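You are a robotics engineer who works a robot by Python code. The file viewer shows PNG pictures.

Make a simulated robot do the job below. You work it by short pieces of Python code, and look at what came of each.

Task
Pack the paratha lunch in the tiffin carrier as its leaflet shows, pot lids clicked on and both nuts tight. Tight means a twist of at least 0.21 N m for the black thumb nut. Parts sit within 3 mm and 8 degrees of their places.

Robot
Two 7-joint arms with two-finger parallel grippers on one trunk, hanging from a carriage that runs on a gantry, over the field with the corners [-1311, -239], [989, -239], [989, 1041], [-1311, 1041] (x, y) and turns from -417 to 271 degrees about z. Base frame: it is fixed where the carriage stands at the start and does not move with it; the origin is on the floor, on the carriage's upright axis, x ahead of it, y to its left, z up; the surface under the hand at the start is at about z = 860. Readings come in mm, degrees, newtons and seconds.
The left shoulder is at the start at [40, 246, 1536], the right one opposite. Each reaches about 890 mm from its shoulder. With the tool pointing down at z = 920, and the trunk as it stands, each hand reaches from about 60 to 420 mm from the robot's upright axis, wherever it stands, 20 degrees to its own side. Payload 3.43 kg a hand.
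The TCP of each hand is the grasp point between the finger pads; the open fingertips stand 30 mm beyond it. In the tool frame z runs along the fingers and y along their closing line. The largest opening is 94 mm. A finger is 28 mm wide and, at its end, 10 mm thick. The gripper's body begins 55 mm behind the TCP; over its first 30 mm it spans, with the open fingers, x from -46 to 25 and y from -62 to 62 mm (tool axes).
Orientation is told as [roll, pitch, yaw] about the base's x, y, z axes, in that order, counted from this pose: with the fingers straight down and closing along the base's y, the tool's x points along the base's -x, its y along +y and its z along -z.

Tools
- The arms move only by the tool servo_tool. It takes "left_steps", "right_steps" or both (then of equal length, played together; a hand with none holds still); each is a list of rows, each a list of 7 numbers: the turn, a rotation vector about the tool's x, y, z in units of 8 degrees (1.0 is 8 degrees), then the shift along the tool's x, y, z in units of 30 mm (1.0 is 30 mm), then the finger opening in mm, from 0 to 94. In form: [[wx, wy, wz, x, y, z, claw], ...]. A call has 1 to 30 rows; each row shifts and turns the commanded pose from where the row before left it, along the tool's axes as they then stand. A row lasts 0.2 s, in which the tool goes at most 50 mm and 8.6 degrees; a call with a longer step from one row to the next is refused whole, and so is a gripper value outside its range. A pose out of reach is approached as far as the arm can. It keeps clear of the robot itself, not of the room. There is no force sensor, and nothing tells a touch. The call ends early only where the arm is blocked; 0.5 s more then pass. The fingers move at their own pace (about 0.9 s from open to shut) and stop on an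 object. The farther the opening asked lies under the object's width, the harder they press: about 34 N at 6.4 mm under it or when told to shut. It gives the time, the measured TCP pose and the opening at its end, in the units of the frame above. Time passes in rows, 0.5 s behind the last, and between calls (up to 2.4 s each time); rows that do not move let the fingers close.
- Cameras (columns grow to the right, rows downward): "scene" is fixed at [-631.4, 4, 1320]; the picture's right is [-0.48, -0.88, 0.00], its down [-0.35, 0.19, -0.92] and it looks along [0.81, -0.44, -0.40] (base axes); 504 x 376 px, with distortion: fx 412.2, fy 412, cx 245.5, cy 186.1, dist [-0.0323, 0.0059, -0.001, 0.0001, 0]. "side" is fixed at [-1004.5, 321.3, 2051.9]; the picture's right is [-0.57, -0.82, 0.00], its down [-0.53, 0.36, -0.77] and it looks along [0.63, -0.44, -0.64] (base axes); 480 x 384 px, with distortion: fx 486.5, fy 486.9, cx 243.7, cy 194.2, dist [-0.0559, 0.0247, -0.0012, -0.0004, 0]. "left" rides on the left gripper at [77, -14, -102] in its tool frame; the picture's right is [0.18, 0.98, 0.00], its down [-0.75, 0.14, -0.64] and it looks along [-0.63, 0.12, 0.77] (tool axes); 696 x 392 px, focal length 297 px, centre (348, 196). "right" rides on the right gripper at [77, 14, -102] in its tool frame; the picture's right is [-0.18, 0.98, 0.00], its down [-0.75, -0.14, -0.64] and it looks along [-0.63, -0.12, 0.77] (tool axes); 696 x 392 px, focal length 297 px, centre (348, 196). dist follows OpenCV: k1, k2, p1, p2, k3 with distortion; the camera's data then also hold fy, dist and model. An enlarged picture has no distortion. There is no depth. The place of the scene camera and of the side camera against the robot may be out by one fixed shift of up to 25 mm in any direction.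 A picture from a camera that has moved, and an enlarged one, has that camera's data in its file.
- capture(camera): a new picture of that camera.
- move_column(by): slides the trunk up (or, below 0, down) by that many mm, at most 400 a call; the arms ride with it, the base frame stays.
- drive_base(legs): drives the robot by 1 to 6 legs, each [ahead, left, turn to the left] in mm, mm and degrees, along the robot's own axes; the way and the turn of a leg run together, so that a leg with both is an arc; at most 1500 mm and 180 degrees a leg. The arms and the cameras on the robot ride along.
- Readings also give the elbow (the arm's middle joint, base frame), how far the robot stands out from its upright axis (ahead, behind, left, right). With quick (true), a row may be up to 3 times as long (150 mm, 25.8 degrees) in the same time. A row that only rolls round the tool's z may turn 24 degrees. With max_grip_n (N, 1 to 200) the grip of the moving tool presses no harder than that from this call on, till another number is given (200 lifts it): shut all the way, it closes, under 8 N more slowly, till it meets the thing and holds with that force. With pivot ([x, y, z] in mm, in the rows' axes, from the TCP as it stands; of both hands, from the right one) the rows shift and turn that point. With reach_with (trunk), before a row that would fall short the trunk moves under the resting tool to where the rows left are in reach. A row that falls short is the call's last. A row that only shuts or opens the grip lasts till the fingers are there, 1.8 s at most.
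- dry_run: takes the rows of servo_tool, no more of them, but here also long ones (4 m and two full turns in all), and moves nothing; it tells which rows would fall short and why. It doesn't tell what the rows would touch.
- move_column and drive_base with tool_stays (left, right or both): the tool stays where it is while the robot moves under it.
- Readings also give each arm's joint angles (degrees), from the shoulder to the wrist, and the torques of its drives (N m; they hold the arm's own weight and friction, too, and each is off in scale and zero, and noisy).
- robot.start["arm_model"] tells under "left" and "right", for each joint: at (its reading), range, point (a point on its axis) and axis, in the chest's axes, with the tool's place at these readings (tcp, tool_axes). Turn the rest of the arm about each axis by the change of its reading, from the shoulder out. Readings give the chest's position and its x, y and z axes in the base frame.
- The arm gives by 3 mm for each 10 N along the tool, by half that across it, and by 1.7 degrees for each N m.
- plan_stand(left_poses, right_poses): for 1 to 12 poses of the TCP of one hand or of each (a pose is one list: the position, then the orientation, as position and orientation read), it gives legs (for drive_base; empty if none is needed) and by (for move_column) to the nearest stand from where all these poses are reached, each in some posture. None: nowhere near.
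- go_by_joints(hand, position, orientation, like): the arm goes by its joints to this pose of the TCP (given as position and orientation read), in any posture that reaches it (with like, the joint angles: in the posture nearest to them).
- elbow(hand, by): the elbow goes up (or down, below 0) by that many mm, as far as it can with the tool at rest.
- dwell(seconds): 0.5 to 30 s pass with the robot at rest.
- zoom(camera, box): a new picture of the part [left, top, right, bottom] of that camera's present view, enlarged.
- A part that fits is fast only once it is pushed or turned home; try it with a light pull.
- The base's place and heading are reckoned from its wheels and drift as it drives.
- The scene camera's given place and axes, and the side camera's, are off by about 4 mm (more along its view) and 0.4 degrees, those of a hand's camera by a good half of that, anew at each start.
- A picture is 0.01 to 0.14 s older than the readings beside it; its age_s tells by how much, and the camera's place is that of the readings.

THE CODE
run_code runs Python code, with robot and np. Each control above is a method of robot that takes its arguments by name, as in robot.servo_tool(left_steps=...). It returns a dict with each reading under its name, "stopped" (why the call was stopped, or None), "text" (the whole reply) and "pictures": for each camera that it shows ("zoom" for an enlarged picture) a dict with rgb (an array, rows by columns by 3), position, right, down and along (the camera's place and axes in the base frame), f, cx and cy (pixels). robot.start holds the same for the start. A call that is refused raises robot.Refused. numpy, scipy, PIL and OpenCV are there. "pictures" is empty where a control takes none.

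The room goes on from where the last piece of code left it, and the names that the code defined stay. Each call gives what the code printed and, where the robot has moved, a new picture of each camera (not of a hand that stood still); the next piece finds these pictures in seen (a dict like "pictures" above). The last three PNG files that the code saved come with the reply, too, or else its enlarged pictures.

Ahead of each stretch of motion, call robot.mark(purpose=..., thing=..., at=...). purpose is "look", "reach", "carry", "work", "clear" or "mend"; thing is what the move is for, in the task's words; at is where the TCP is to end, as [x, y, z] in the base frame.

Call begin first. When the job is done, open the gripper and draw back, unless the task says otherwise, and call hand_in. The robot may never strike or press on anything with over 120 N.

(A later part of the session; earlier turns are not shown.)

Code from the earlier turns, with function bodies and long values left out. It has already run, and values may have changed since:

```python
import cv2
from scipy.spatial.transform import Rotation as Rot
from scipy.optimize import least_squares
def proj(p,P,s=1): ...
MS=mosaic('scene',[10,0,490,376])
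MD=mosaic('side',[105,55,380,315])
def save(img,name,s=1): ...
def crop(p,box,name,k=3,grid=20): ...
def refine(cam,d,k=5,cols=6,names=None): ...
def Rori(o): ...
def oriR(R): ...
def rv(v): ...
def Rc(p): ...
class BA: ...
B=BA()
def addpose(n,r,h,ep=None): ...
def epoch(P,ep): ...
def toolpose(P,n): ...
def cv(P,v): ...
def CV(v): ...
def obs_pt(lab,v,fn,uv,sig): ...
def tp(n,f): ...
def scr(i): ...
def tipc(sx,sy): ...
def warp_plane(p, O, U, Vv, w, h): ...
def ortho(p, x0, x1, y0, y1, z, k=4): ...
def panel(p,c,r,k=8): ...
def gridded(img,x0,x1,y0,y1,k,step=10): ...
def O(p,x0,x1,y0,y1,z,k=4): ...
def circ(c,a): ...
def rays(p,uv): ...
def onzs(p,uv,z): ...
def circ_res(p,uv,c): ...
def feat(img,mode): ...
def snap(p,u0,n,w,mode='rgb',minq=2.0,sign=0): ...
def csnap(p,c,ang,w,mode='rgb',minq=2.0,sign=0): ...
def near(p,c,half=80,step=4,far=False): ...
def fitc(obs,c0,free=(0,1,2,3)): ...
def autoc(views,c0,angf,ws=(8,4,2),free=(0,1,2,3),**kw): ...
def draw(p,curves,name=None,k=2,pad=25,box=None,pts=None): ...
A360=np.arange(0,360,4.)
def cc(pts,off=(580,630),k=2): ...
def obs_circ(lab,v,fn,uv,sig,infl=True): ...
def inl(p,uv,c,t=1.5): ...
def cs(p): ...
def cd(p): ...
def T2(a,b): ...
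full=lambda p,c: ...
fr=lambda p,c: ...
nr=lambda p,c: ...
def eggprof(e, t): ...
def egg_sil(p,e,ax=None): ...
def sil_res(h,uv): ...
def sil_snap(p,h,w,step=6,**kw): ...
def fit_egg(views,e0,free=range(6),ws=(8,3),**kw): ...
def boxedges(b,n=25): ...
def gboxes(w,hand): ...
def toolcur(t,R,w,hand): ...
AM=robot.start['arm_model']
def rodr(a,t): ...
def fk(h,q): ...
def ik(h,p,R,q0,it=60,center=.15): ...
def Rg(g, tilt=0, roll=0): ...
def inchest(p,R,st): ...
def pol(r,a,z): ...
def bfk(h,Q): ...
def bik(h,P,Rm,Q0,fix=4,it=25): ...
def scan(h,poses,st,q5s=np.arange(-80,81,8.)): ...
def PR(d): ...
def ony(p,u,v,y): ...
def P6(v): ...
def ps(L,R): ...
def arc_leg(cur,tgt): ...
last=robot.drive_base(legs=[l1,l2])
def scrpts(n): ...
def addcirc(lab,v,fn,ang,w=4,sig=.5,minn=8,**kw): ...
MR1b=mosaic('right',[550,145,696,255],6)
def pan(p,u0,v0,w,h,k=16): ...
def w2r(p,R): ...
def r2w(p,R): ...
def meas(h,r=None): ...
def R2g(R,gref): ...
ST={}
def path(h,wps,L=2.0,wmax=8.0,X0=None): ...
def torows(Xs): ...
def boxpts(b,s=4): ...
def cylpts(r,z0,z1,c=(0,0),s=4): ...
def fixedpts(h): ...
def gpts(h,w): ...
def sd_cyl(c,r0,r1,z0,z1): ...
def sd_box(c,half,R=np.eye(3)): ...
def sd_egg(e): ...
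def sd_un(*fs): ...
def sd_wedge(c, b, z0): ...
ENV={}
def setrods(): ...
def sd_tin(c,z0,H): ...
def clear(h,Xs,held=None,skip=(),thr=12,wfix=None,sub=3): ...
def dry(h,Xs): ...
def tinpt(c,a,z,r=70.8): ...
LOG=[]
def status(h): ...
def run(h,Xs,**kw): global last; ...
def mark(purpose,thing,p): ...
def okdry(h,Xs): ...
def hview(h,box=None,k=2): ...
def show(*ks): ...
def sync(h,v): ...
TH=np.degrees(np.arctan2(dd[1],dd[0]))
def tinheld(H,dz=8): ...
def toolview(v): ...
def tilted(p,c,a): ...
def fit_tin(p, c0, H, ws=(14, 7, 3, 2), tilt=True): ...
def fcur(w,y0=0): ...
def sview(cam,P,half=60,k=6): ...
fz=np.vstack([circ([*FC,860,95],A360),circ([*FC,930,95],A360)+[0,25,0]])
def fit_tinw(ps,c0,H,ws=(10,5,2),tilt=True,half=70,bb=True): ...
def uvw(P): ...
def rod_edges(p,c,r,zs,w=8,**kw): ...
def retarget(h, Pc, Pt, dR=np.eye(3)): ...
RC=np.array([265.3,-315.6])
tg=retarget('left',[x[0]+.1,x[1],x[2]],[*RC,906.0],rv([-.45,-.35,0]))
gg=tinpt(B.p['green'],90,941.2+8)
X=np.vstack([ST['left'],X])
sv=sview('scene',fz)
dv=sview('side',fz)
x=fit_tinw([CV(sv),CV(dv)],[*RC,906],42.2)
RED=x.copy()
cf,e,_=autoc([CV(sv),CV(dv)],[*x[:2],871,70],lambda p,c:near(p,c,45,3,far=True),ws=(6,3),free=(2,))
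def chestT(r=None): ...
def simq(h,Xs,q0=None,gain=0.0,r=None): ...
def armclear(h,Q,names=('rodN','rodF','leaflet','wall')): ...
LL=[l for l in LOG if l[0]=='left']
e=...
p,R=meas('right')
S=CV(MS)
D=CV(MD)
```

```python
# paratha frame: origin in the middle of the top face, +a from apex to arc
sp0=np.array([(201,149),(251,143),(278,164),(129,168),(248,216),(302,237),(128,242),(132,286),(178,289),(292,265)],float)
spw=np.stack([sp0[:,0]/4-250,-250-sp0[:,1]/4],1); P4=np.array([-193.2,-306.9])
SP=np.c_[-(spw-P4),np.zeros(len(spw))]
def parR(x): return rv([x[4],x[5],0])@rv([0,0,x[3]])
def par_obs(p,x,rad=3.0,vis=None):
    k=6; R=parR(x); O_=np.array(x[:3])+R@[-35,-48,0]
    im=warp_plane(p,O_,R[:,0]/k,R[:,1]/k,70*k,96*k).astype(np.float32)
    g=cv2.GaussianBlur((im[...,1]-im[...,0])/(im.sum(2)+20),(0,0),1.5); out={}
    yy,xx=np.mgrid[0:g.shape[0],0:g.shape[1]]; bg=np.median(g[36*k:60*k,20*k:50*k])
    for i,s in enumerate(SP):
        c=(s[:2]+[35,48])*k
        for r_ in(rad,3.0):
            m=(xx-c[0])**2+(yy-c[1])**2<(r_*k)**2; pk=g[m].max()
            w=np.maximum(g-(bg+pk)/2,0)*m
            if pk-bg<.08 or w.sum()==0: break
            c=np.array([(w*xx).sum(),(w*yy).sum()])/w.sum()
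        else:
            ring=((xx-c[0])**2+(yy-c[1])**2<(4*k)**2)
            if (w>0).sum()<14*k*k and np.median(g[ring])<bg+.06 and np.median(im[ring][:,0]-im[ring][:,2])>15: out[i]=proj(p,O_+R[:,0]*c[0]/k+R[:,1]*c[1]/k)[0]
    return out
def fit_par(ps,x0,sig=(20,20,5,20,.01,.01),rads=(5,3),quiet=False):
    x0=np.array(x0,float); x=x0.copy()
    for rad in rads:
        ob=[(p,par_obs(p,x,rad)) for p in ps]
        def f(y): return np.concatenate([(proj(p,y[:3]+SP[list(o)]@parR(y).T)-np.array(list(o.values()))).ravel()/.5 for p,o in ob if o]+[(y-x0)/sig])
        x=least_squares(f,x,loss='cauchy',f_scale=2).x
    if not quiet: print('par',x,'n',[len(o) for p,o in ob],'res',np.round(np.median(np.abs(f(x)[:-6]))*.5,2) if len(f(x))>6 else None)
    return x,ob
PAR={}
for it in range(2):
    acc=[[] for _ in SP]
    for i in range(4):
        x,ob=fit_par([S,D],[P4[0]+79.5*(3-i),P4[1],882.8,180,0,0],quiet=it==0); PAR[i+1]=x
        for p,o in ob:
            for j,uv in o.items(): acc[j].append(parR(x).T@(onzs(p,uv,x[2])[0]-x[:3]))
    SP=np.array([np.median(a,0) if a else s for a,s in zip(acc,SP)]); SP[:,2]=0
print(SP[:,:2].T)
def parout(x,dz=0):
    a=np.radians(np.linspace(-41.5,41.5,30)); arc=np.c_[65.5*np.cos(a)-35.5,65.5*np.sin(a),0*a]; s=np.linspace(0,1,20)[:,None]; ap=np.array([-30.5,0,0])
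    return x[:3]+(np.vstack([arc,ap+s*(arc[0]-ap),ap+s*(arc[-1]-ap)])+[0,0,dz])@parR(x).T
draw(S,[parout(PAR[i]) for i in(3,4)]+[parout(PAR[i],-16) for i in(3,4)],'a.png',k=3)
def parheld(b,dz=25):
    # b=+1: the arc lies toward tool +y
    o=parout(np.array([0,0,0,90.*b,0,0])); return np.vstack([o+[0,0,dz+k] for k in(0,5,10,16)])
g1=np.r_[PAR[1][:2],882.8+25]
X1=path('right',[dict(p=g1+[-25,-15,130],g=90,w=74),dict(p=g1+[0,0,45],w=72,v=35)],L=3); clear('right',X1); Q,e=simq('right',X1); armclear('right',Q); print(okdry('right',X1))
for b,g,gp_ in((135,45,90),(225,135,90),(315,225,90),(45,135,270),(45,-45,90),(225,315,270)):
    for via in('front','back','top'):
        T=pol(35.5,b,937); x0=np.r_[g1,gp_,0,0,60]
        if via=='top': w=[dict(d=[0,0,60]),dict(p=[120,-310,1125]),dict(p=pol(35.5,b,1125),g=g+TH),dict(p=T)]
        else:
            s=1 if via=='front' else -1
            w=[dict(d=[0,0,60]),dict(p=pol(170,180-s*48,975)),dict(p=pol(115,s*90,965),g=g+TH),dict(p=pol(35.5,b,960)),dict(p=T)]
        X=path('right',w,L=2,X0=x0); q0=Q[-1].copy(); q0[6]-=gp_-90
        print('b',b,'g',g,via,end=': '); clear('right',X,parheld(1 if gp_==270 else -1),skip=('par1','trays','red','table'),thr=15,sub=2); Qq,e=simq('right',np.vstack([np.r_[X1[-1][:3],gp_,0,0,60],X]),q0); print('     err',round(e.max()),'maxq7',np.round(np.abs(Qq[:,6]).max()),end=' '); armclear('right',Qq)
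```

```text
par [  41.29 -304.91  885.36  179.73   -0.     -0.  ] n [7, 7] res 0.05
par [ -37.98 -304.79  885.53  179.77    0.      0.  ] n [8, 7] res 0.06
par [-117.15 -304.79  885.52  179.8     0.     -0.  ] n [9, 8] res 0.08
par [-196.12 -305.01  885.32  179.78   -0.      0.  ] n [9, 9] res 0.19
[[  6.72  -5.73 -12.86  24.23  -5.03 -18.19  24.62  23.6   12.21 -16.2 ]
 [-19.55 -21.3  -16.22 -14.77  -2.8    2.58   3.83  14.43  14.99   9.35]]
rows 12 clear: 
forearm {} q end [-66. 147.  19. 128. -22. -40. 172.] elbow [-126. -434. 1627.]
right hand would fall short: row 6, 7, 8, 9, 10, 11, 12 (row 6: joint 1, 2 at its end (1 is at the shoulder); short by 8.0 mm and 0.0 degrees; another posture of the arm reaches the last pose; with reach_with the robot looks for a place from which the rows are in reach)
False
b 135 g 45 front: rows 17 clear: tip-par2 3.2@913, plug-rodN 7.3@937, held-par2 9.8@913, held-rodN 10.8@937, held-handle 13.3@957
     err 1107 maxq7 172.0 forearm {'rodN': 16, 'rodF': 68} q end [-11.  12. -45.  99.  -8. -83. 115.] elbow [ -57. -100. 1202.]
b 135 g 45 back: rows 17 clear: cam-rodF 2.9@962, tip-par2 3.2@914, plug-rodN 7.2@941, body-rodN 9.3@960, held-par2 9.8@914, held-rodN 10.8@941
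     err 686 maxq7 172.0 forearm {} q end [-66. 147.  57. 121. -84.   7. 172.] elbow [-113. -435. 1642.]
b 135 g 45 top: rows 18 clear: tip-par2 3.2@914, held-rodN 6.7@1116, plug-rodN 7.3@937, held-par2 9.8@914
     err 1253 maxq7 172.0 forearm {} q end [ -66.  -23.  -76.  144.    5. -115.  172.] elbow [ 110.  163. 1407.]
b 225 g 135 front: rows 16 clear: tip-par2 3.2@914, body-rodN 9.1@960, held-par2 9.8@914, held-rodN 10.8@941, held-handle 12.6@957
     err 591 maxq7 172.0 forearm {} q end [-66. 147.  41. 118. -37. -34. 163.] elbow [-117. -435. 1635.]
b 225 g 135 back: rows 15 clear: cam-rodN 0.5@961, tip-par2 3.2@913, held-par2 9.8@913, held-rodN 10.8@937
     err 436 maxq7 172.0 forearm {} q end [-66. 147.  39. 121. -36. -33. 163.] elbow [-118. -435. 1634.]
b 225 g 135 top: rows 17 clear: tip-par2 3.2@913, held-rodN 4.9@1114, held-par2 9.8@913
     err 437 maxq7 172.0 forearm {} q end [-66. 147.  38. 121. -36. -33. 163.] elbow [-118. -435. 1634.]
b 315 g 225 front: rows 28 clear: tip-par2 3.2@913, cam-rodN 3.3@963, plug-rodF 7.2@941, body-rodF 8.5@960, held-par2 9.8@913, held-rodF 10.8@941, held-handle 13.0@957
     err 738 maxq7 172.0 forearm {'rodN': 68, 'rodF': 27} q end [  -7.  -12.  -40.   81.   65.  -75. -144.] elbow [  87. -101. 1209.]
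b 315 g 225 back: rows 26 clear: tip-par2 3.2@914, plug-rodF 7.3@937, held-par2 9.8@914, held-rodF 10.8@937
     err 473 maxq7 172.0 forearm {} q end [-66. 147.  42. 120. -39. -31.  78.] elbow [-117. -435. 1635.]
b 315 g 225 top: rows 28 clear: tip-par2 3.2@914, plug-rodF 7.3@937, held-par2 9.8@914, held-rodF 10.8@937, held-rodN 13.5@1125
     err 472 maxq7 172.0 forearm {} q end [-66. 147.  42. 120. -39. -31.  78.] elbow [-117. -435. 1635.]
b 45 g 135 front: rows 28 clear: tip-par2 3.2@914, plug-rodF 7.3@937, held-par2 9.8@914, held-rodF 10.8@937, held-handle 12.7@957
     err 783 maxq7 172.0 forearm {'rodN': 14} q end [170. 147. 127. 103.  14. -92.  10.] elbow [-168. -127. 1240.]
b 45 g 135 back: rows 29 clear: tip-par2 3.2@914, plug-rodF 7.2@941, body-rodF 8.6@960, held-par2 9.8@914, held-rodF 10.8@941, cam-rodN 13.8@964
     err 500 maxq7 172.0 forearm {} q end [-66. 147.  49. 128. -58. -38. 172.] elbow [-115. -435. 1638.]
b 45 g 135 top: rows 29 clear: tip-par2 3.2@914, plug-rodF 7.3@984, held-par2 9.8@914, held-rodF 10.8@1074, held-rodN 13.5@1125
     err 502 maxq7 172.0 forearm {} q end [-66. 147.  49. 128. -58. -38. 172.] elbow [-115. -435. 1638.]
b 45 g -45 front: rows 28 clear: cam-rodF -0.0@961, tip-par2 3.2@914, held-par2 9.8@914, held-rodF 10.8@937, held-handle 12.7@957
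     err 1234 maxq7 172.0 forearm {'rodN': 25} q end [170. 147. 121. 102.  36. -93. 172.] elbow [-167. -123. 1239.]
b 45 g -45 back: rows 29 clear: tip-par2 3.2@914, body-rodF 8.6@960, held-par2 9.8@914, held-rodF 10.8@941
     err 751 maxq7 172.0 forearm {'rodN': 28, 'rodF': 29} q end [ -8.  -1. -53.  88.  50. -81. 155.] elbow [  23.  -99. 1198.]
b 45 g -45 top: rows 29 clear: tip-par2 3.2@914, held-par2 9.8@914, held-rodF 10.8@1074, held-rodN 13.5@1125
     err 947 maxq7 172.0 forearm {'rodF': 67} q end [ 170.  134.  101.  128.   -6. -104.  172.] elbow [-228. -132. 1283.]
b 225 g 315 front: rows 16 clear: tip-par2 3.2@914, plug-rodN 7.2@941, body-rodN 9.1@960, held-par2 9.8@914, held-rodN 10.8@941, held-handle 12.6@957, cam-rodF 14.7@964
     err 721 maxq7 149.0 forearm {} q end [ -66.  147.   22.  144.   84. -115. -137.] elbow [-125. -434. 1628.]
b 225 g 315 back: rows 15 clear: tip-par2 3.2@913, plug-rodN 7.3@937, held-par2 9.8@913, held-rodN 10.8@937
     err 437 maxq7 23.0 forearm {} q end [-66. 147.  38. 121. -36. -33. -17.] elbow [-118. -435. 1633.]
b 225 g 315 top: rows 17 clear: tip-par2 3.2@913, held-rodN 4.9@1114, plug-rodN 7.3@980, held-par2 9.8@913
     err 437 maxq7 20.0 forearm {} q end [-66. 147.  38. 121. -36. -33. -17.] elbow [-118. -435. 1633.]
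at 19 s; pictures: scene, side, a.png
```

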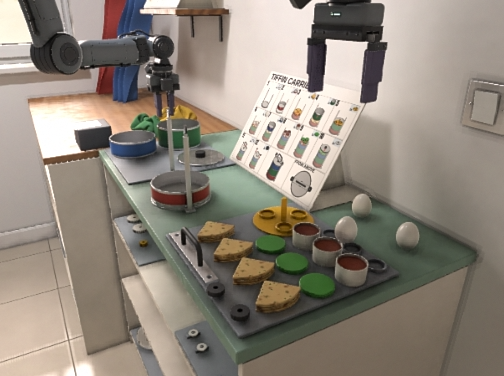

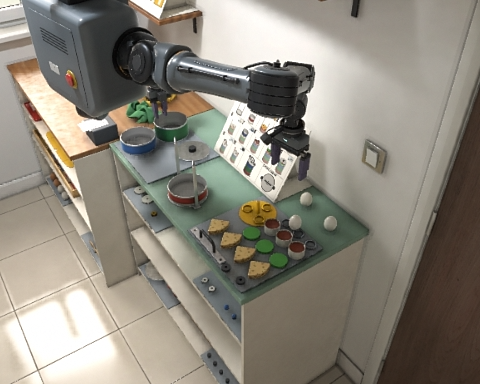

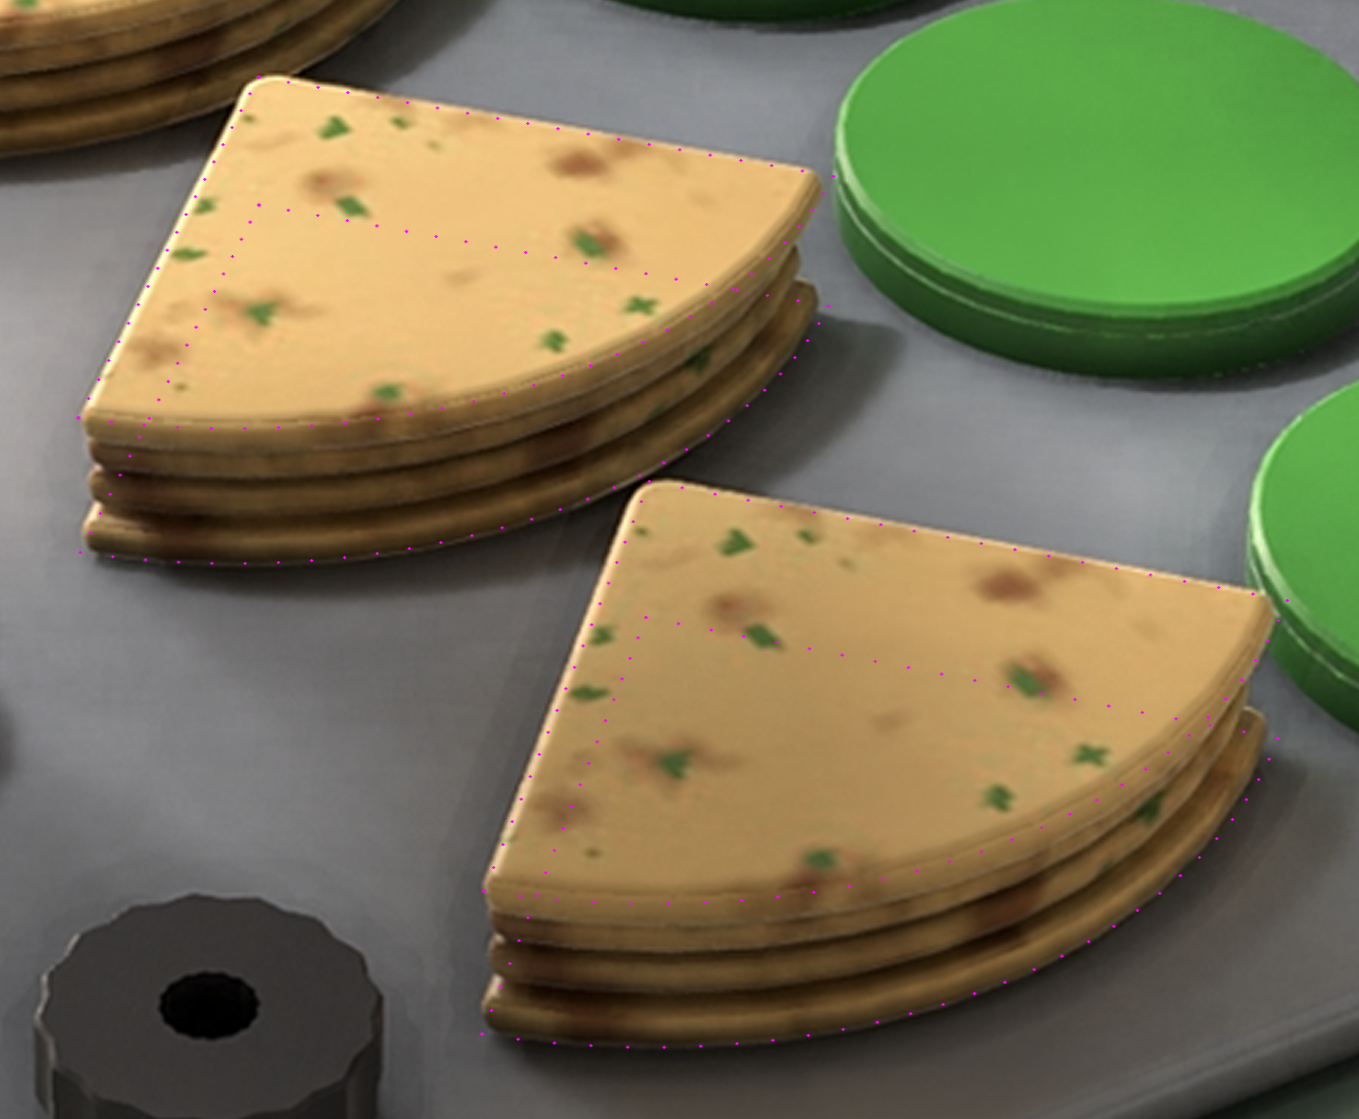

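```python
def parheld(b,dz=25):
    o=parout(np.array([0,0,0,90.*b,0,0])); return np.vstack([o+[0,0,dz+k] for k in(0,6,12,18)])
def sd_wedge(c,b,z0):
    u=np.array([np.cos(np.radians(b)),np.sin(np.radians(b))]); n=np.array([-u[1],u[0]]); c=np.array(c[:2])
    def f(P):
        q=P[:,:2]-c; a=q@u+35.5; t=np.abs(q@n); return np.max([np.hypot(a,t)-65.8,(t-a)*.7071+3.5,P[:,2]-z0-18.3],0)
    return f
for i in PAR: ENV['par%d'%i]=sd_wedge(PAR[i],180,867)
g1=np.r_[PAR[1][:2],885.3+25]
for mid in([-150,-440,1020],[-130,-400,1030],[-100,-420,1030],[-60,-440,1050]):
    X1=path('right',[dict(p=mid,g=95,w=80),dict(p=g1+[0,0,45],g=90,w=72,v=35)],L=3.5); Q,e=simq('right',X1); print(mid,'err',round(e.max()),np.round(Q[::3,:3]).tolist()); armclear('right',Q); print(okdry('right',X1))
Qs,err,mg,pts=scan('right',[(g1+[0,0,45],Rg(90)),(pol(35.5,135,937),Rg(39)),(pol(35.5,45,937),Rg(129))],[235,-49,-80.2,1536])
for i in range(3):
    print(i)
    for j in np.argsort(pts[i,:,3,2]):
        if err[i,j]<2 and mg[i,j,:6].min()>0: print('  ',np.round(Qs[i,j]),np.round(rv([0,0,-80.2])@pts[i,j,3]+[235,-49,1536]))
```

```text
.0, 19.0]]
forearm {} q end [-66. 147.  19. 128. -22. -40. 172.] elbow [-126. -434. 1627.]
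right hand would fall short: row 6, 7, 8, 9, 10, 11, 12, 13, 14, 15 (row 6: joint 1 at its end (1 is at the shoulder); short by 20.0 mm and 1.0 degrees; another posture of the arm reaches the last pose; with reach_with the robot looks for a place from which the rows are in reach)
False
[-130, -400, 1030] err 312 [[-23.0, 98.0, 6.0], [-40.0, 102.0, 9.0], [-66.0, 128.0, 4.0], [-66.0, 145.0, 5.0], [-66.0, 147.0, 15.0]]
forearm {} q end [-66. 147.  19. 128. -22. -40. 172.] elbow [-126. -434. 1627.]
right hand would fall short: row 6, 7, 8, 9, 10, 11, 12, 13, 14 (row 6: joint 1 at its end (1 is at the shoulder); short by 15.0 mm and 0.0 degrees; another posture of the arm reaches the last pose; with reach_with the robot looks for a place from which the rows are in reach)
False
[-100, -420, 1030] err 312 [[-23.0, 98.0, 6.0], [-43.0, 105.0, 12.0], [-66.0, 134.0, 5.0], [-66.0, 147.0, 7.0], [-66.0, 147.0, 15.0]]
forearm {} q end [-66. 147.  19. 128. -22. -40. 172.] elbow [-126. -434. 1627.]
right hand would fall short: row 6, 7, 8, 9, 10, 11, 12, 13, 14 (row 6: joint 1 at its end (1 is at the shoulder); short by 19.0 mm and 0.0 degrees; another posture of the arm reaches the last pose; with reach_with the robot looks for a place from which the rows are in reach)
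False
[-60, -440, 1050] err 312 [[-23.0, 98.0, 6.0], [-45.0, 108.0, 14.0], [-66.0, 138.0, 9.0], [-66.0, 147.0, 11.0], [-66.0, 147.0, 16.0]]
forearm {} q end [-66. 147.  19. 128. -22. -40. 172.] elbow [-126. -434. 1627.]
right hand would fall short: row 6, 7, 8, 9, 10, 11, 12, 13, 14 (row 6: joint 1, 2 at its end (1 is at the shoulder); short by 13.0 mm and 0.0 degrees; another posture of the arm reaches the last pose; with reach_with the robot looks for a place from which the rows are in reach)
False
0
   [-30. -10.  -5. 112.  56. -76. -46.] [  37.   18. 1232.]
   [-30. -10.  -5. 112.  56. -76. -46.] [  37.   18. 1232.]
   [-29.  14.  -1. 112. -56. -76.  73.] [-102.  -15. 1232.]
   [-32.  -7.  -7. 113.  48. -78. -35.] [  16.   24. 1233.]
   [-32.  -7.  -7. 113.  48. -78. -35.] [  16.   24. 1233.]
   [-31.  11.   0. 113. -48. -78.  62.] [ -86.   -1. 1233.]
   [-28. -17.  -1. 111.  64. -73. -60.] [  75.    7. 1234.]
   [-28. -17.  -1. 111.  64. -73. -60.] [  75.    7. 1234.]
   [-25.  20.  -6. 111. -64. -73.  87.] [-131.  -42. 1234.]
   [-33.  -4.  -7. 113.  40. -78. -26.] [   2.   29. 1235.]
   [-33.  -4.  -7. 113.  40. -78. -26.] [   2.   29. 1235.]
   [-32.   8.   1. 113. -40. -78.  53.] [ -75.   10. 1235.]
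   [-34.  -3.  -7. 114.  32. -79. -17.] [ -10.   32. 1237.]
   [-34.  -3.  -7. 114.  32. -79. -17.] [ -10.   32. 1237.]
   [-33.   7.   0. 114. -32. -79.  45.] [ -67.   18. 1237.]
   [-34.  -1.  -6. 114.  24. -79.  -9.] [ -19.   34. 1239.]
   [-34.  -1.  -6. 114.  24. -79.  -9.] [ -19.   34. 1239.]
   [-34.   5.  -0. 114. -24. -79.  37.] [ -60.   25. 1239.]
   [-35.   0.  -5. 115.  16. -79.  -2.] [ -27.   36. 1240.]
   [-35.   0.  -5. 115.  16. -79.  -2.] [ -27.   36. 1240.]
   [-35.   4.  -1. 115. -16. -79.  29.] [ -53.   29. 1240.]
   [-35.   1.  -4. 115.   8. -80.   6.] [ -34.   36. 1241.]
   [-35.   1.  -4. 115.   8. -80.   6.] [ -34.   36. 1241.]
   [-35.   3.  -2. 115.  -8. -80.  21.] [ -47.   33. 1241.]
   [-35.   2.  -3. 115.   0. -80.  14.] [ -41.   35. 1241.]
   [-35.   2.  -3. 115.   0. -80.  14.] [ -41.   35. 1241.]
   [ -7.  44. -38. 111. -64. -58. 120.] [-220. -162. 1278.]
   [ 17.  53. -70. 112. -56. -50. 134.] [-237. -248. 1322.]
   [  41.   53. -100.  113.  -48.  -44.  145.] [-224. -317. 1360.]
   [  59.   47. -124.  113.  -40.  -39.  154.] [-194. -372. 1393.]
   [  71.   38. -141.  114.  -32.  -36.  163.] [-150. -414. 1421.]
1
   [-13.   5. -49.  96.  48. -81.  62.] [ -14.  -76. 1200.]
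   [ -4.  13. -44.  96. -48. -81. 154.] [ -56. -141. 1200.]
   [ -4.  13. -44.  96. -48. -81. 154.] [ -56. -141. 1200.]
   [-13.   7. -50.  97.  40. -82.  71.] [ -25.  -80. 1200.]
   [ -6.  13. -44.  97. -40. -82. 145.] [ -57. -129. 1200.]
   [ -6.  13. -44.  97. -40. -82. 145.] [ -57. -129. 1200.]
   [-12.   8. -49.  98.  32. -82.  79.] [ -34.  -83. 1201.]
   [ -7.  13. -44.  98. -32. -82. 137.] [ -58. -119. 1201.]
   [ -7.  13. -44.  98. -32. -82. 137.] [ -58. -119. 1201.]
   [-14.   2. -48.  95.  56. -79.  53.] [   1.  -70. 1201.]
   [ -1.  14. -46.  95. -56. -79. 163.] [ -55. -156. 1201.]
   [ -1.  14. -46.  95. -56. -79. 163.] [ -55. -156. 1201.]
   [-12.   9. -49.  98.  24. -83.  86.] [ -41.  -86. 1201.]
   [-12.   9. -49.  98.  24. -83.  86.] [ -41.  -86. 1201.]
   [ -9.  13. -44.  98. -24. -83. 130.] [ -58. -112. 1201.]
   [ -9.  13. -44.  98. -24. -83. 130.] [ -58. -112. 1201.]
   [-12.  10. -48.  99.  16. -83.  94.] [ -47.  -89. 1201.]
   [-12.  10. -48.  99.  16. -83.  94.] [ -47.  -89. 1201.]
   [-10.  12. -44.  99. -16. -83. 122.] [ -58. -105. 1202.]
   [-10.  12. -44.  99. -16. -83. 122.] [ -58. -105. 1202.]
   [-12.  11. -47.  99.   8. -83. 101.] [ -51.  -92. 1202.]
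   [-12.  11. -47.  99.   8. -83. 101.] [ -51.  -92. 1202.]
   [-10.  12. -45.  99.  -8. -83. 115.] [ -57. -100. 1202.]
   [-10.  12. -45.  99.  -8. -83. 115.] [ -57. -100. 1202.]
   [-11.  12. -46.  99.   0. -83. 108.] [ -55.  -96. 1202.]
   [-11.  12. -46.  99.   0. -83. 108.] [ -55.  -96. 1202.]
   [-15.  -2. -46.  93.  64. -77.  42.] [  22.  -61. 1204.]
   [  3.  15. -50.  93. -64. -77. 174.] [ -55. -180. 1204.]
   [  3.  15. -50.  93. -64. -77. 174.] [ -55. -180. 1204.]
   [  17.   18.  -66.   91.  -72.  -66. -164.] [ -57. -249. 1222.]
   [  17.   18.  -66.   91.  -72.  -66. -164.] [ -57. -249. 1222.]
   [-20. -15. -33.  91.  72. -66.  19.] [  87.  -29. 1223.]
   [-21. -17. -31.  91.  72. -64.  16.] [  98.  -25. 1228.]
2
   [ -6.   6. -52.  92.   8. -84.  15.] [ -15. -117. 1196.]
   [ -6.   6. -52.  92.   8. -84.  15.] [ -15. -117. 1196.]
   [ -5.   7. -50.  92.  -8. -84.  29.] [ -20. -125. 1196.]
   [ -5.   7. -50.  92.  -8. -84.  29.] [ -20. -125. 1196.]
   [ -5.   7. -51.  92.   0. -84.  22.] [ -18. -121. 1196.]
   [ -5.   7. -51.  92.   0. -84.  22.] [ -18. -121. 1196.]
   [ -6.   5. -53.  92.  16. -84.   8.] [ -11. -113. 1196.]
   [ -6.   5. -53.  92.  16. -84.   8.] [ -11. -113. 1196.]
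   [ -4.   7. -49.  92. -16. -84.  36.] [ -21. -131. 1196.]
   [ -4.   7. -49.  92. -16. -84.  36.] [ -21. -131. 1196.]
   [ -7.   4. -53.  92.  24. -83.   0.] [  -6. -110. 1196.]
   [ -7.   4. -53.  92.  24. -83.   0.] [  -6. -110. 1196.]
   [ -3.   7. -49.  92. -24. -83.  44.] [ -20. -137. 1196.]
   [ -3.   7. -49.  92. -24. -83.  44.] [ -20. -137. 1196.]
   [ -7.   3. -54.  91.  32. -83.  -7.] [   1. -107. 1197.]
   [ -7.   3. -54.  91.  32. -83.  -7.] [   1. -107. 1197.]
   [ -2.   7. -48.  91. -32. -83.  51.] [ -19. -145. 1197.]
   [ -7.   2. -54.  90.  40. -82. -15.] [  10. -103. 1197.]
   [ -7.   2. -54.  90.  40. -82. -15.] [  10. -103. 1197.]
   [ -0.   7. -48.  90. -40. -82.  59.] [ -18. -154. 1197.]
   [ -8.  -0. -54.  89.  48. -81. -24.] [  21.  -99. 1198.]
   [ -8.  -0. -54.  89.  48. -81. -24.] [  21.  -99. 1198.]
   [  2.   7. -49.  89. -48. -81.  67.] [ -16. -166. 1198.]
   [ -8.  -3. -52.  87.  56. -80. -33.] [  35.  -93. 1200.]
   [ -8.  -3. -52.  87.  56. -80. -33.] [  35.  -93. 1200.]
   [  5.   8. -51.  87. -56. -80.  77.] [ -14. -181. 1200.]
   [-10.  -7. -49.  85.  64. -77. -44.] [  56.  -83. 1204.]
   [-10.  -7. -49.  85.  64. -77. -44.] [  56.  -83. 1204.]
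   [  9.   8. -54.  85. -64. -77.  88.] [ -11. -204. 1204.]
   [ 21.  10. -69.  83. -72. -66. 109.] [  -8. -266. 1224.]
   [-15. -18. -38.  83.  72. -66. -65.] [ 110.  -53. 1224.]
   [-15. -18. -37.  83.  72. -66. -65.] [ 110.  -53. 1224.]
   [ 27.  10. -77.  83. -72. -60. 115.] [  -5. -292. 1237.]
   [  48.    7. -106.   85.  -64.  -40.  136.] [  30. -376. 1303.]
   [  59.    1. -122.   87.  -56.  -29.  147.] [  69. -406. 1349.]
   [  67.   -6. -134.   89.  -48.  -22.  156.] [ 109. -416. 1387.]
   [  73.  -14. -144.   90.  -40.  -16.  165.] [ 147. -414. 1419.]
at 19 s; pictures: scene, side
```

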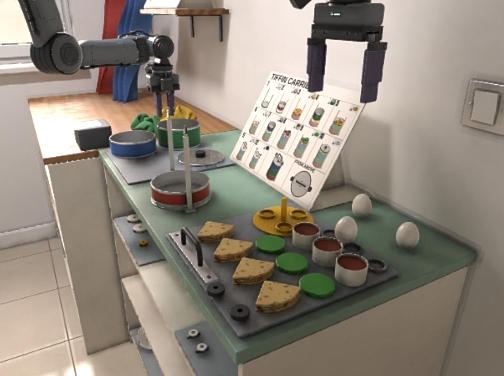

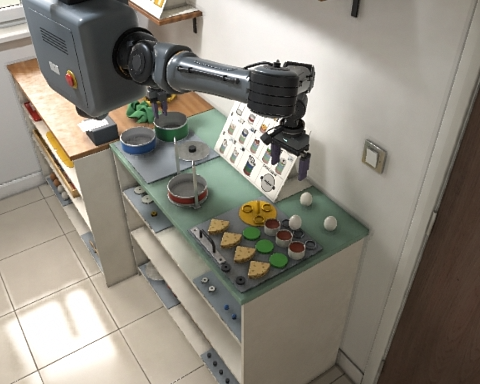

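```python
def jointpath(h,q1,n=30):
    c,Rch=chestT(); q0=np.array(last[h+'_joint angles'],float); out=[]; g=ST[h][3]; Q=np.linspace(q0,q1,n)
    for q in Q:
        t,R,_,_=fk(h,q); a=R2g(Rch@R,g); g=a[0]; out.append([*(Rch@t+c),*a,ST[h][6]])
    return np.array(out),Q
def solveq(h,p,R,q0,fix=4):
    c,Rch=chestT(); Q,err,mg,pts=bik(h,(Rch.T@(np.array(p)-c))[None],(Rch.T@R)[None],np.array([q0],float),fix=fix); return Q[0]
for dz in(45,70):
    for q5 in(-56,-40):
        q1=solveq('right',g1+[0,0,dz],Rg(90),[-29,14,-1,112,q5,-76,73]); Xj,Qj=jointpath('right',q1); print(dz,np.round(q1)); print(np.round(Xj[::4,:6]).tolist()); clear('right',Xj,thr=70,sub=1); armclear('right',Qj)
```

```text
45 [-29.  14.  -1. 112. -56. -76.  73.]
[[-152.0, -445.0, 1209.0, 100.0, -0.0, -0.0], [-143.0, -446.0, 1163.0, 100.0, -5.0, -2.0], [-130.0, -440.0, 1119.0, 99.0, -10.0, -3.0], [-113.0, -427.0, 1077.0, 97.0, -12.0, -3.0], [-89.0, -407.0, 1038.0, 94.0, -12.0, -3.0], [-58.0, -381.0, 1003.0, 92.0, -11.0, -2.0], [-19.0, -349.0, 976.0, 91.0, -7.0, -1.0], [28.0, -314.0, 958.0, 90.0, -2.0, -0.0]]
rows 29 clear: tip-par1 40.0@955, tip-par2 40.0@955, tip-par3 42.3@958, tip-handle 54.0@955, tip-lid1 58.2@961, tip-trays 58.5@955, tip-table 66.3@955, fin-handle 66.6@955
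forearm {} q end [-29.  14.  -1. 112. -56. -76.  73.] elbow [-103.  -16. 1233.]
45 [-32.   8.   1. 113. -40. -78.  53.]
[[-152.0, -445.0, 1209.0, 100.0, -0.0, -0.0], [-134.0, -451.0, 1162.0, 102.0, -7.0, -3.0], [-116.0, -451.0, 1118.0, 101.0, -14.0, -5.0], [-97.0, -443.0, 1078.0, 100.0, -17.0, -4.0], [-76.0, -425.0, 1040.0, 97.0, -18.0, -3.0], [-50.0, -398.0, 1005.0, 94.0, -16.0, -1.0], [-16.0, -361.0, 977.0, 92.0, -11.0, 0.0], [28.0, -317.0, 958.0, 90.0, -2.0, 0.0]]
rows 29 clear: tip-par1 40.0@955, tip-par2 40.0@955, tip-par3 42.5@958, tip-handle 54.0@955, tip-lid1 57.8@962, tip-trays 58.5@955, tip-pot1 63.9@983, tip-table 66.3@955, fin-handle 66.6@955
forearm {} q end [-32.   8.   1. 113. -40. -78.  53.] elbow [ -76.   10. 1236.]
70 [-31.   3.   7. 117. -56. -83.  61.]
[[-152.0, -445.0, 1209.0, 100.0, -0.0, -0.0], [-135.0, -447.0, 1164.0, 101.0, -7.0, -3.0], [-117.0, -444.0, 1123.0, 101.0, -12.0, -4.0], [-98.0, -434.0, 1085.0, 99.0, -16.0, -4.0], [-75.0, -416.0, 1050.0, 96.0, -16.0, -2.0], [-48.0, -389.0, 1020.0, 94.0, -14.0, -1.0], [-13.0, -355.0, 997.0, 92.0, -10.0, 0.0], [29.0, -315.0, 982.0, 90.0, -2.0, 0.0]]
rows 29 clear: tip-handle 63.7@980, tip-par1 65.0@980, tip-par2 65.0@980, tip-par3 65.0@980
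forearm {} q end [-31.   3.   7. 117. -56. -83.  61.] elbow [ -45.   13. 1231.]
70 [-34.   2.   5. 118. -40. -83.  46.]
[[-152.0, -445.0, 1209.0, 100.0, -0.0, -0.0], [-128.0, -451.0, 1162.0, 103.0, -8.0, -4.0], [-106.0, -451.0, 1121.0, 103.0, -15.0, -5.0], [-85.0, -445.0, 1085.0, 101.0, -20.0, -4.0], [-65.0, -428.0, 1052.0, 98.0, -21.0, -2.0], [-41.0, -401.0, 1022.0, 95.0, -18.0, -0.0], [-11.0, -363.0, 998.0, 92.0, -12.0, 1.0], [29.0, -317.0, 982.0, 90.0, -3.0, 0.0]]
rows 29 clear: tip-handle 63.7@980, tip-par1 65.0@980, tip-par2 65.0@980, tip-par3 65.0@980
forearm {} q end [-34.   2.   5. 118. -40. -83.  46.] elbow [ -43.   26. 1237.]
at 19 s; pictures: none, as the robot has not moved
```

```python
def gojoints(h,x,like):
    global last
    p,R=w2r(x[:3],Rg(*x[3:6])); last=robot.go_by_joints(hand=h,position=[float(a) for a in p],orientation=[float(a) for a in oriR(R)],like=[float(a) for a in like]); ST[h][:6]=x[:6]; status(h)
mark('reach','paratha',g1)
gojoints('right',np.r_[g1+[0,0,50],90,0,0],[-32,8,1,113,-40,-78,53])
```

```text
right t 23.2 at [  40.77 -305.32  959.6 ] err [-0.52 -0.41 -0.7 ] rot err [-0.2  -0.    0.17] w 94.0 q [-33.   8.   1. 114. -39. -79.  51.] elbow [ -74.   18. 1236.] chest 1535.5 stopped None
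at 23 s; pictures: scene, right, side
```

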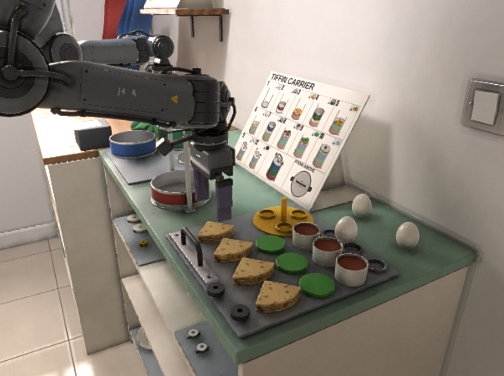

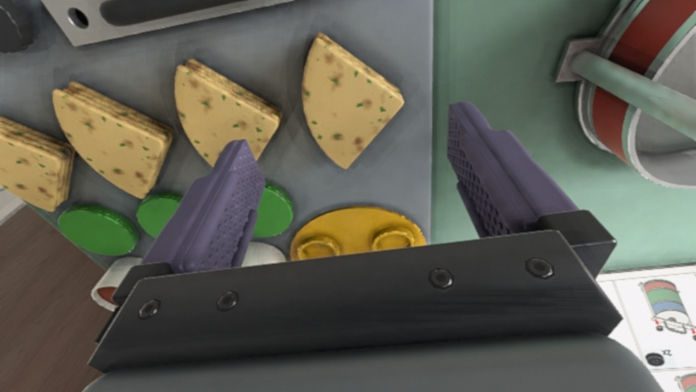

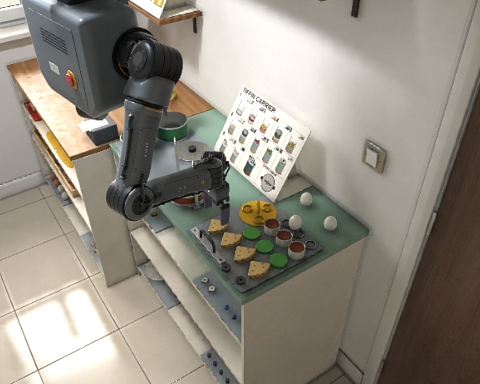

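```python
v=hview('right',[0,0,696,261],3); MR2=v; p=CV(v); S=CV(MS); D=CV(MD)
B.add('SP',SP[:,:2].ravel(),.3); B.add('zpar',885.4)
def parP(P,i,idx): x=P['par%d'%i]; return np.array([x[0],x[1],P['zpar'][0]])+np.c_[P['SP'].reshape(-1,2)[idx],np.zeros(len(idx))]@rv([0,0,x[2]]).T
for i in PAR:
    B.add('par%d'%i,PAR[i][[0,1,3]])
    for vv in(MS,MD,v):
        x,ob=fit_par([CV(vv)],PAR[i],sig=(20,20,.01,5,.01,.01),quiet=vv is not v); o=ob[0][1]
        if len(o)>=3: obs_pt('par%d%s'%(i,vv['cam']),vv,lambda P,i=i,idx=list(o):parP(P,i,idx),list(o.values()),.7 if vv is not v else 1.5)
obs_pt('hole2R2',v,lambda P:P['hole2'],proj(p,B.p['hole2'])[0],50)
print(addcirc('hole2R2',v,lambda P:[*P['hole2'],5],full,w=6,sig=1,sign=1))
print(B.solve()); B.report(1.3); show('E1','right','e_R1','e_'+v['pose'],'zpar','par1','par4','rodN','rodF','ztray','red')
p=CV(v); SP[:,:2]=B.p['SP'].reshape(-1,2)
for i in PAR: PAR[i]=np.array([*B.p['par%d'%i][:2],B.p['zpar'][0],B.p['par%d'%i][2],0,0])
draw(p,[parout(PAR[i]) for i in(1,2)]+[parout(PAR[i],-18) for i in(1,2)],'a.png',k=2)
draw(p,[circ([*RED[:2],RED[2]-5.2,73.2],A360),circ([*RED[:2],RED[2],70],A360)]+[circ([*B.p['rodN'][:2],z,6],A360[::3]) for z in(865,900,930)],'b.png',k=2,box=[1600,0,2080,620])
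```

```text
par [  42.66 -305.79  885.36  179.63   -0.      0.  ] n [10] res 0.3
par [ -36.78 -305.57  885.53  179.64   -0.      0.  ] n [9] res 0.19
par [-116.23 -305.45  885.52  179.69   -0.     -0.  ] n [10] res 0.19
par [-195.98 -305.49  885.32  179.69    0.      0.  ] n [5] res 0.26
(45, array([ 0.8, -0.5]))
99.57934475810949
tL 2 1.33 | 
E1 [ 0.33 -2.89 -0.11] [0.71 0.61 0.06]
right [-0.3   0.42 -0.16 -1.83 -0.64  3.02] [0.05 0.06 0.05 0.12 0.37 0.52]
e_R1 [ 0.04  0.08 -0.07  0.07  0.11  0.28] [0.05 0.05 0.05 0.46 0.45 0.32]
e_R6 [-0.   -0.    0.04 -0.62  0.35 -0.5 ] [0.06 0.05 0.05 0.44 0.38 0.4 ]
zpar [885.45] [0.69]
par1 [  41.71 -305.    179.84] [0.75 0.65 0.34]
par4 [-195.83 -305.06  179.87] [0.83 0.86 0.33]
rodN [ 184.05 -307.29 1070.44] [0.96 0.62 0.66]
rodF [ 346.63 -324.39 1070.42] [0.59 0.48 0.64]
ztray [866.68] [1.06]
red [ 488.13 -297.26  904.18] [0.55 0.48 0.63]
at 23 s; pictures: a.png, b.png
```

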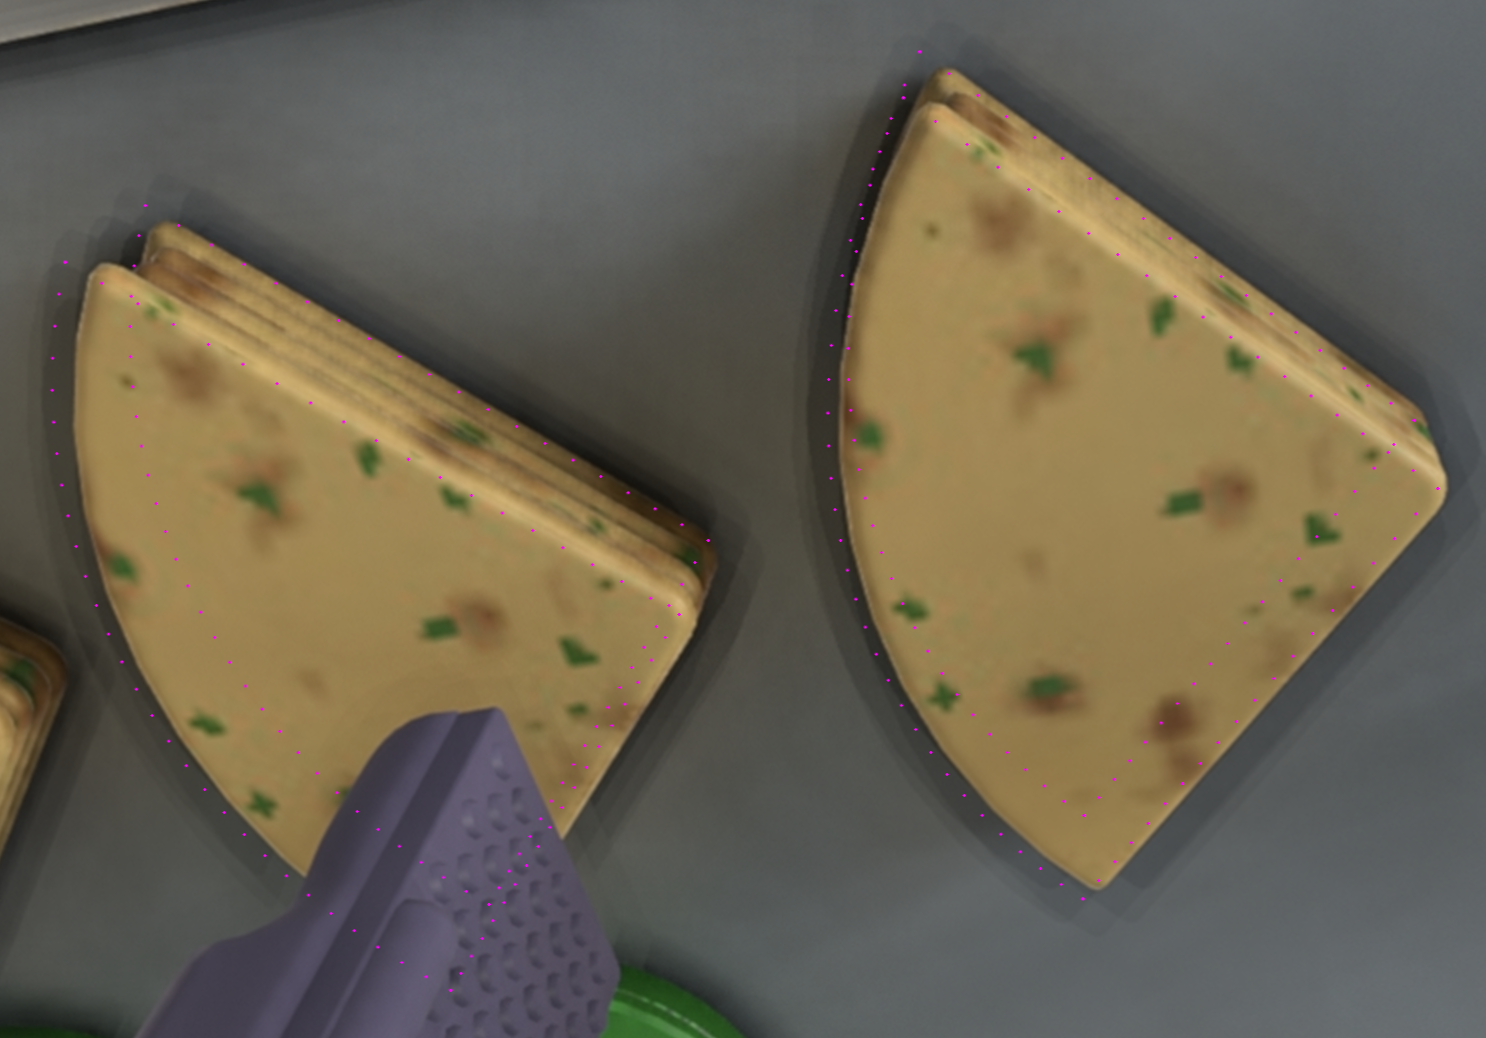

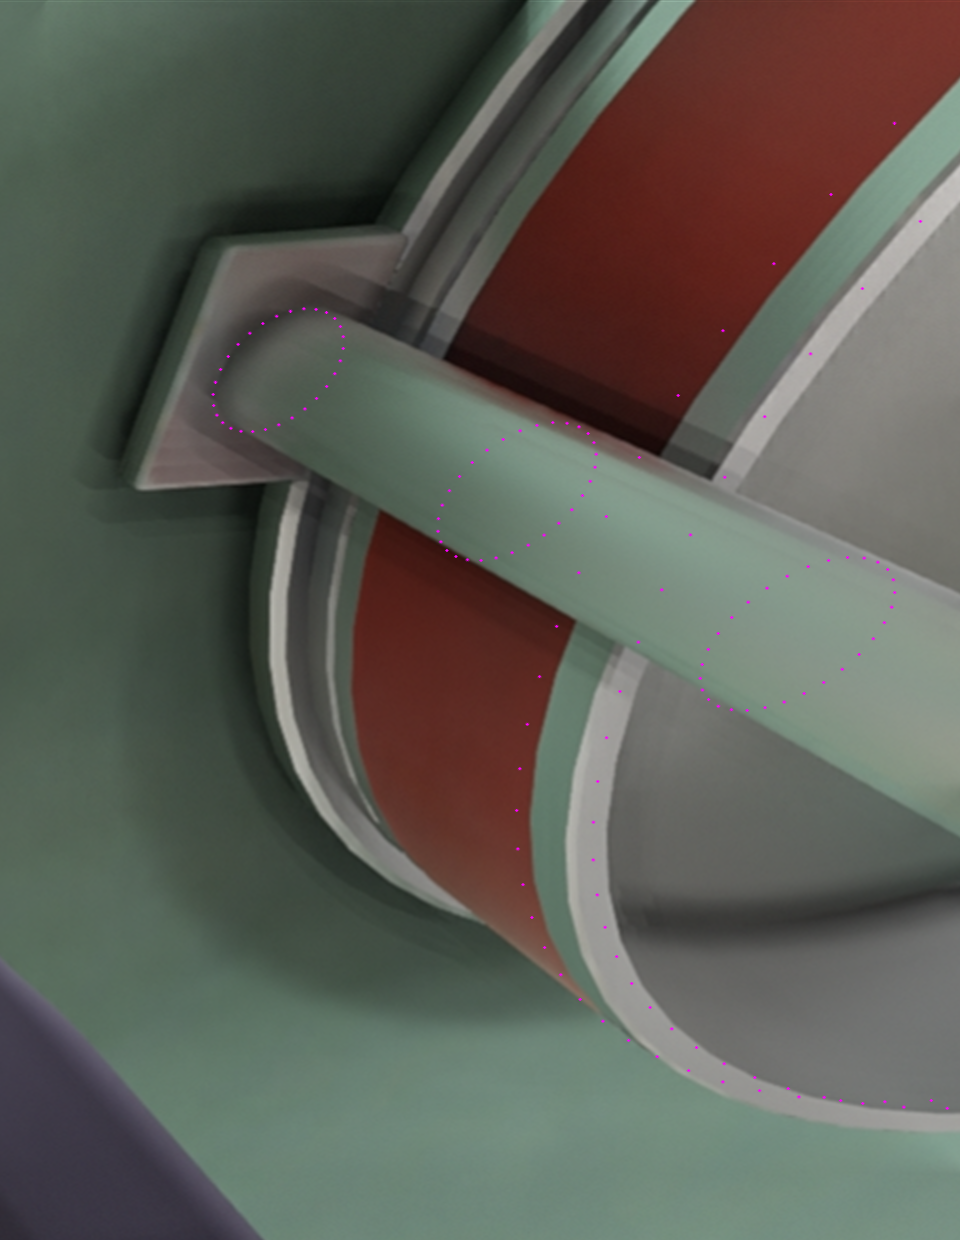

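```python
B.add('red2',[RED[0],RED[1],RED[2]-5.2])
for vv in(sv,dv,v):
    print(addcirc('red2bt',vv,lambda P:[*P['red2'],P['Rt'][0]],lambda p,c:near(p,c,60,2),w=4 if vv is not v else 12,mode='chroma',minq=6))
    print(addcirc('red2bb',vv,lambda P:[*P['red2'][:2],P['red2'][2]-P['red'][2]+P['zbb'][0],P['Rt'][0]],lambda p,c:near(p,c,60,2),w=4 if vv is not v else 12,mode='chroma',minq=6))
print(addcirc('red2rim',v,lambda P:[*P['red2'][:2],P['red2'][2]+P['rim'][0],P['rim'][1]],lambda p,c:np.arange(150,300,2.),w=12,sign=1,sig=1))
print(B.solve()); B.report(1.3); show('E1','right','e_'+v['pose'],'zpar','par1','par4','rodN','rodF','ztray','red2','rim')
p=CV(v); SP[:,:2]=B.p['SP'].reshape(-1,2)
for i in PAR: PAR[i]=np.array([*B.p['par%d'%i][:2],B.p['zpar'][0],B.p['par%d'%i][2],0,0])
k=10; ims=[]
for pp,i in((p,1),(CV(MS),4)):
    x=PAR[i]; R=parR(x); im=warp_plane(pp,x[:3]+R@[-36,-50,-1.5],R[:,0]/k,R[:,1]/k,72*k,100*k)
    for q in parout(np.zeros(6)): cv2.circle(im,(int((q[0]+36)*k),int((q[1]+50)*k)),1,(255,0,255),-1)
    ims.append(im)
save(np.hstack(ims),'a.png')
```

```text
(56, array([ 1.3, -0.4]))
(56, array([ 0.9, -0.3]))
(55, array([ 0.7, -0.2]))
(56, array([ 0.7, -0.3]))
(30, array([ 1.6, -0.7]))
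(30, array([ 1.3, -0.6]))
(47, array([ 1.6, -0.7]))
107.0081957455159
tL 2 1.32 | 
E1 [ 0.26 -2.87 -0.1 ] [0.71 0.6  0.06]
right [-0.3   0.4  -0.17 -1.81 -0.65  3.06] [0.05 0.05 0.05 0.12 0.36 0.52]
e_R6 [-0.01  0.04  0.04 -0.81  0.33 -0.73] [0.05 0.04 0.04 0.41 0.37 0.36]
zpar [885.71] [0.67]
par1 [  41.43 -304.86  179.88] [0.72 0.64 0.33]
par4 [-195.86 -305.02  179.87] [0.82 0.85 0.33]
rodN [ 184.09 -307.31 1070.5 ] [0.95 0.62 0.66]
rodF [ 346.61 -324.39 1070.47] [0.59 0.48 0.64]
ztray [866.74] [1.05]
red2 [ 265.27 -315.59  901.55] [0.65 0.5  0.65]
rim [ 5.2  70.05] [0.12 0.09]
at 23 s; pictures: a.png
```

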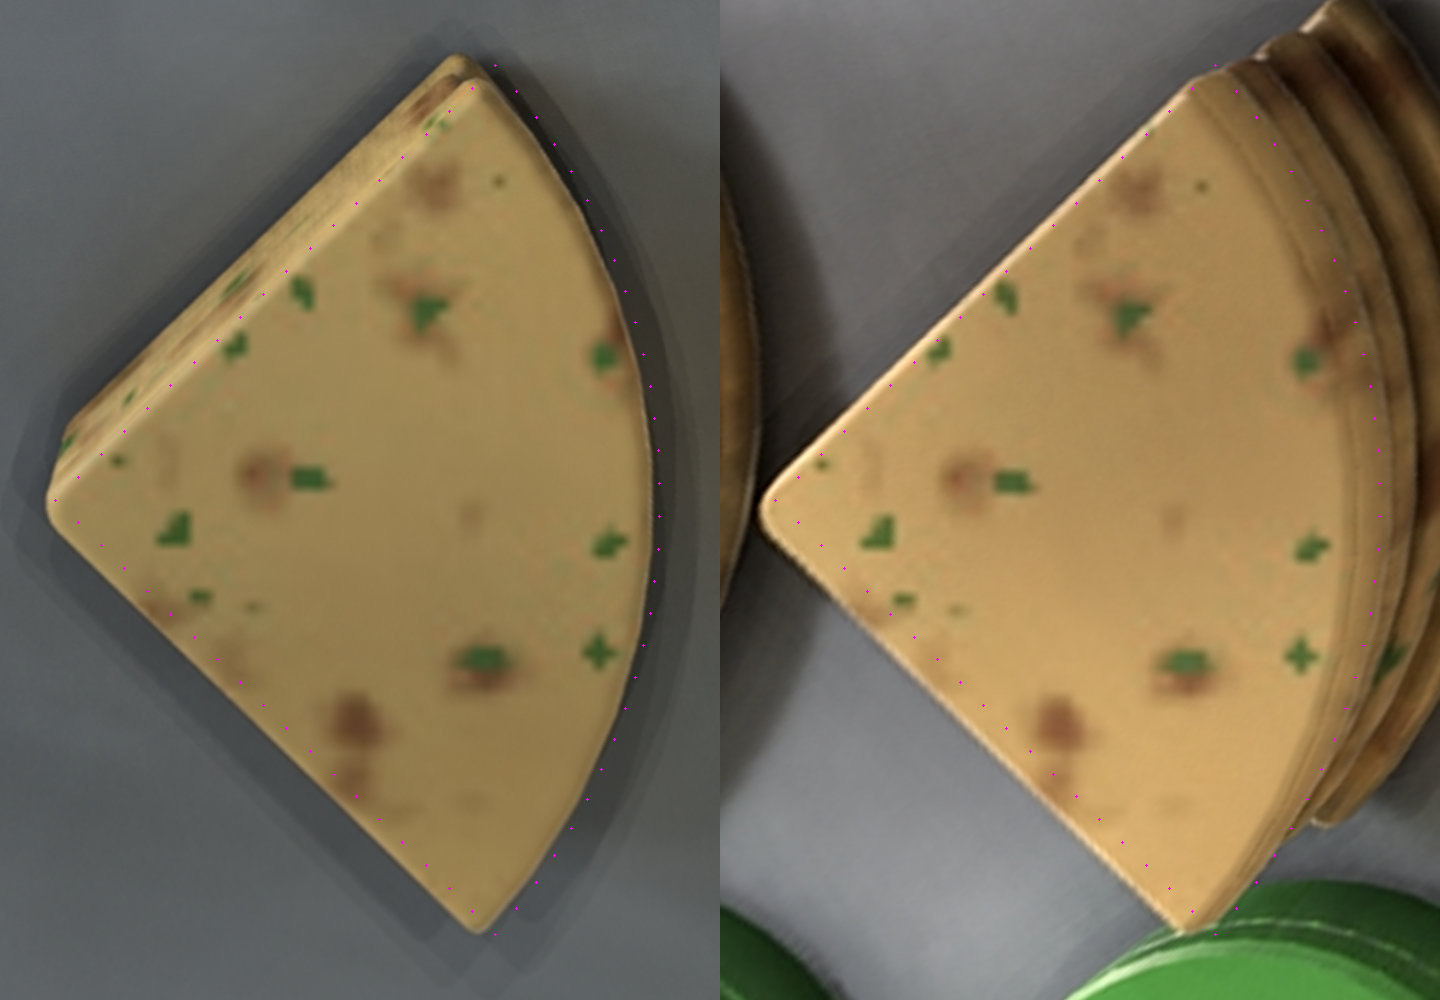

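```python
MID=np.array([-1.0,0.6,0])
def parout(x,dz=0):
    a=np.radians(np.linspace(-42.7,42.7,30)); arc=np.c_[63*np.cos(a)-32.6,63*np.sin(a),0*a]; s=np.linspace(0,1,20)[:,None]; ap=np.array([-30.2,1.6,0]); e=np.array([12.4,43,0])
    return x[:3]+(np.vstack([arc,ap+s*(e-ap),(ap+s*(e-ap))*[1,-1,1],[[-30.4,0,0]]])+MID+[0,0,dz])@parR(x).T
def parmid(x): return x[:3]+parR(x)@MID
TL,TR,BL=B.p['lfTL'],B.p['lfTR'],B.p['lfBL']
im0=pan(CV(MR1b),184,70,52,48,k=32)
# base plate and rod fix the centre and scale
ims=[]
for r in(35.5,36.5):
    im=im0.copy(); s=7.93; se=.53; cu=(1252-832)*2; cvv=(642-320)*2
    for b in(45,135,225,315):
        P=parout(np.array([0,0,0,b,0,0.]))-rv([0,0,b])@MID+r*np.array([np.cos(np.radians(b)),np.sin(np.radians(b)),0])
        u=cu+s*(P[:,0]*.8192+P[:,1]*.5736); vv=cvv-s*se*(-P[:,0]*.5736+P[:,1]*.8192)
        for a,c in zip(u,vv): cv2.circle(im,(int(a),int(c)),2,(0,0,255),-1)
    ims.append(im[320:1060,260:1440])
save(np.vstack(ims),'a.png')
```

```text
at 23 s; pictures: a.png
```

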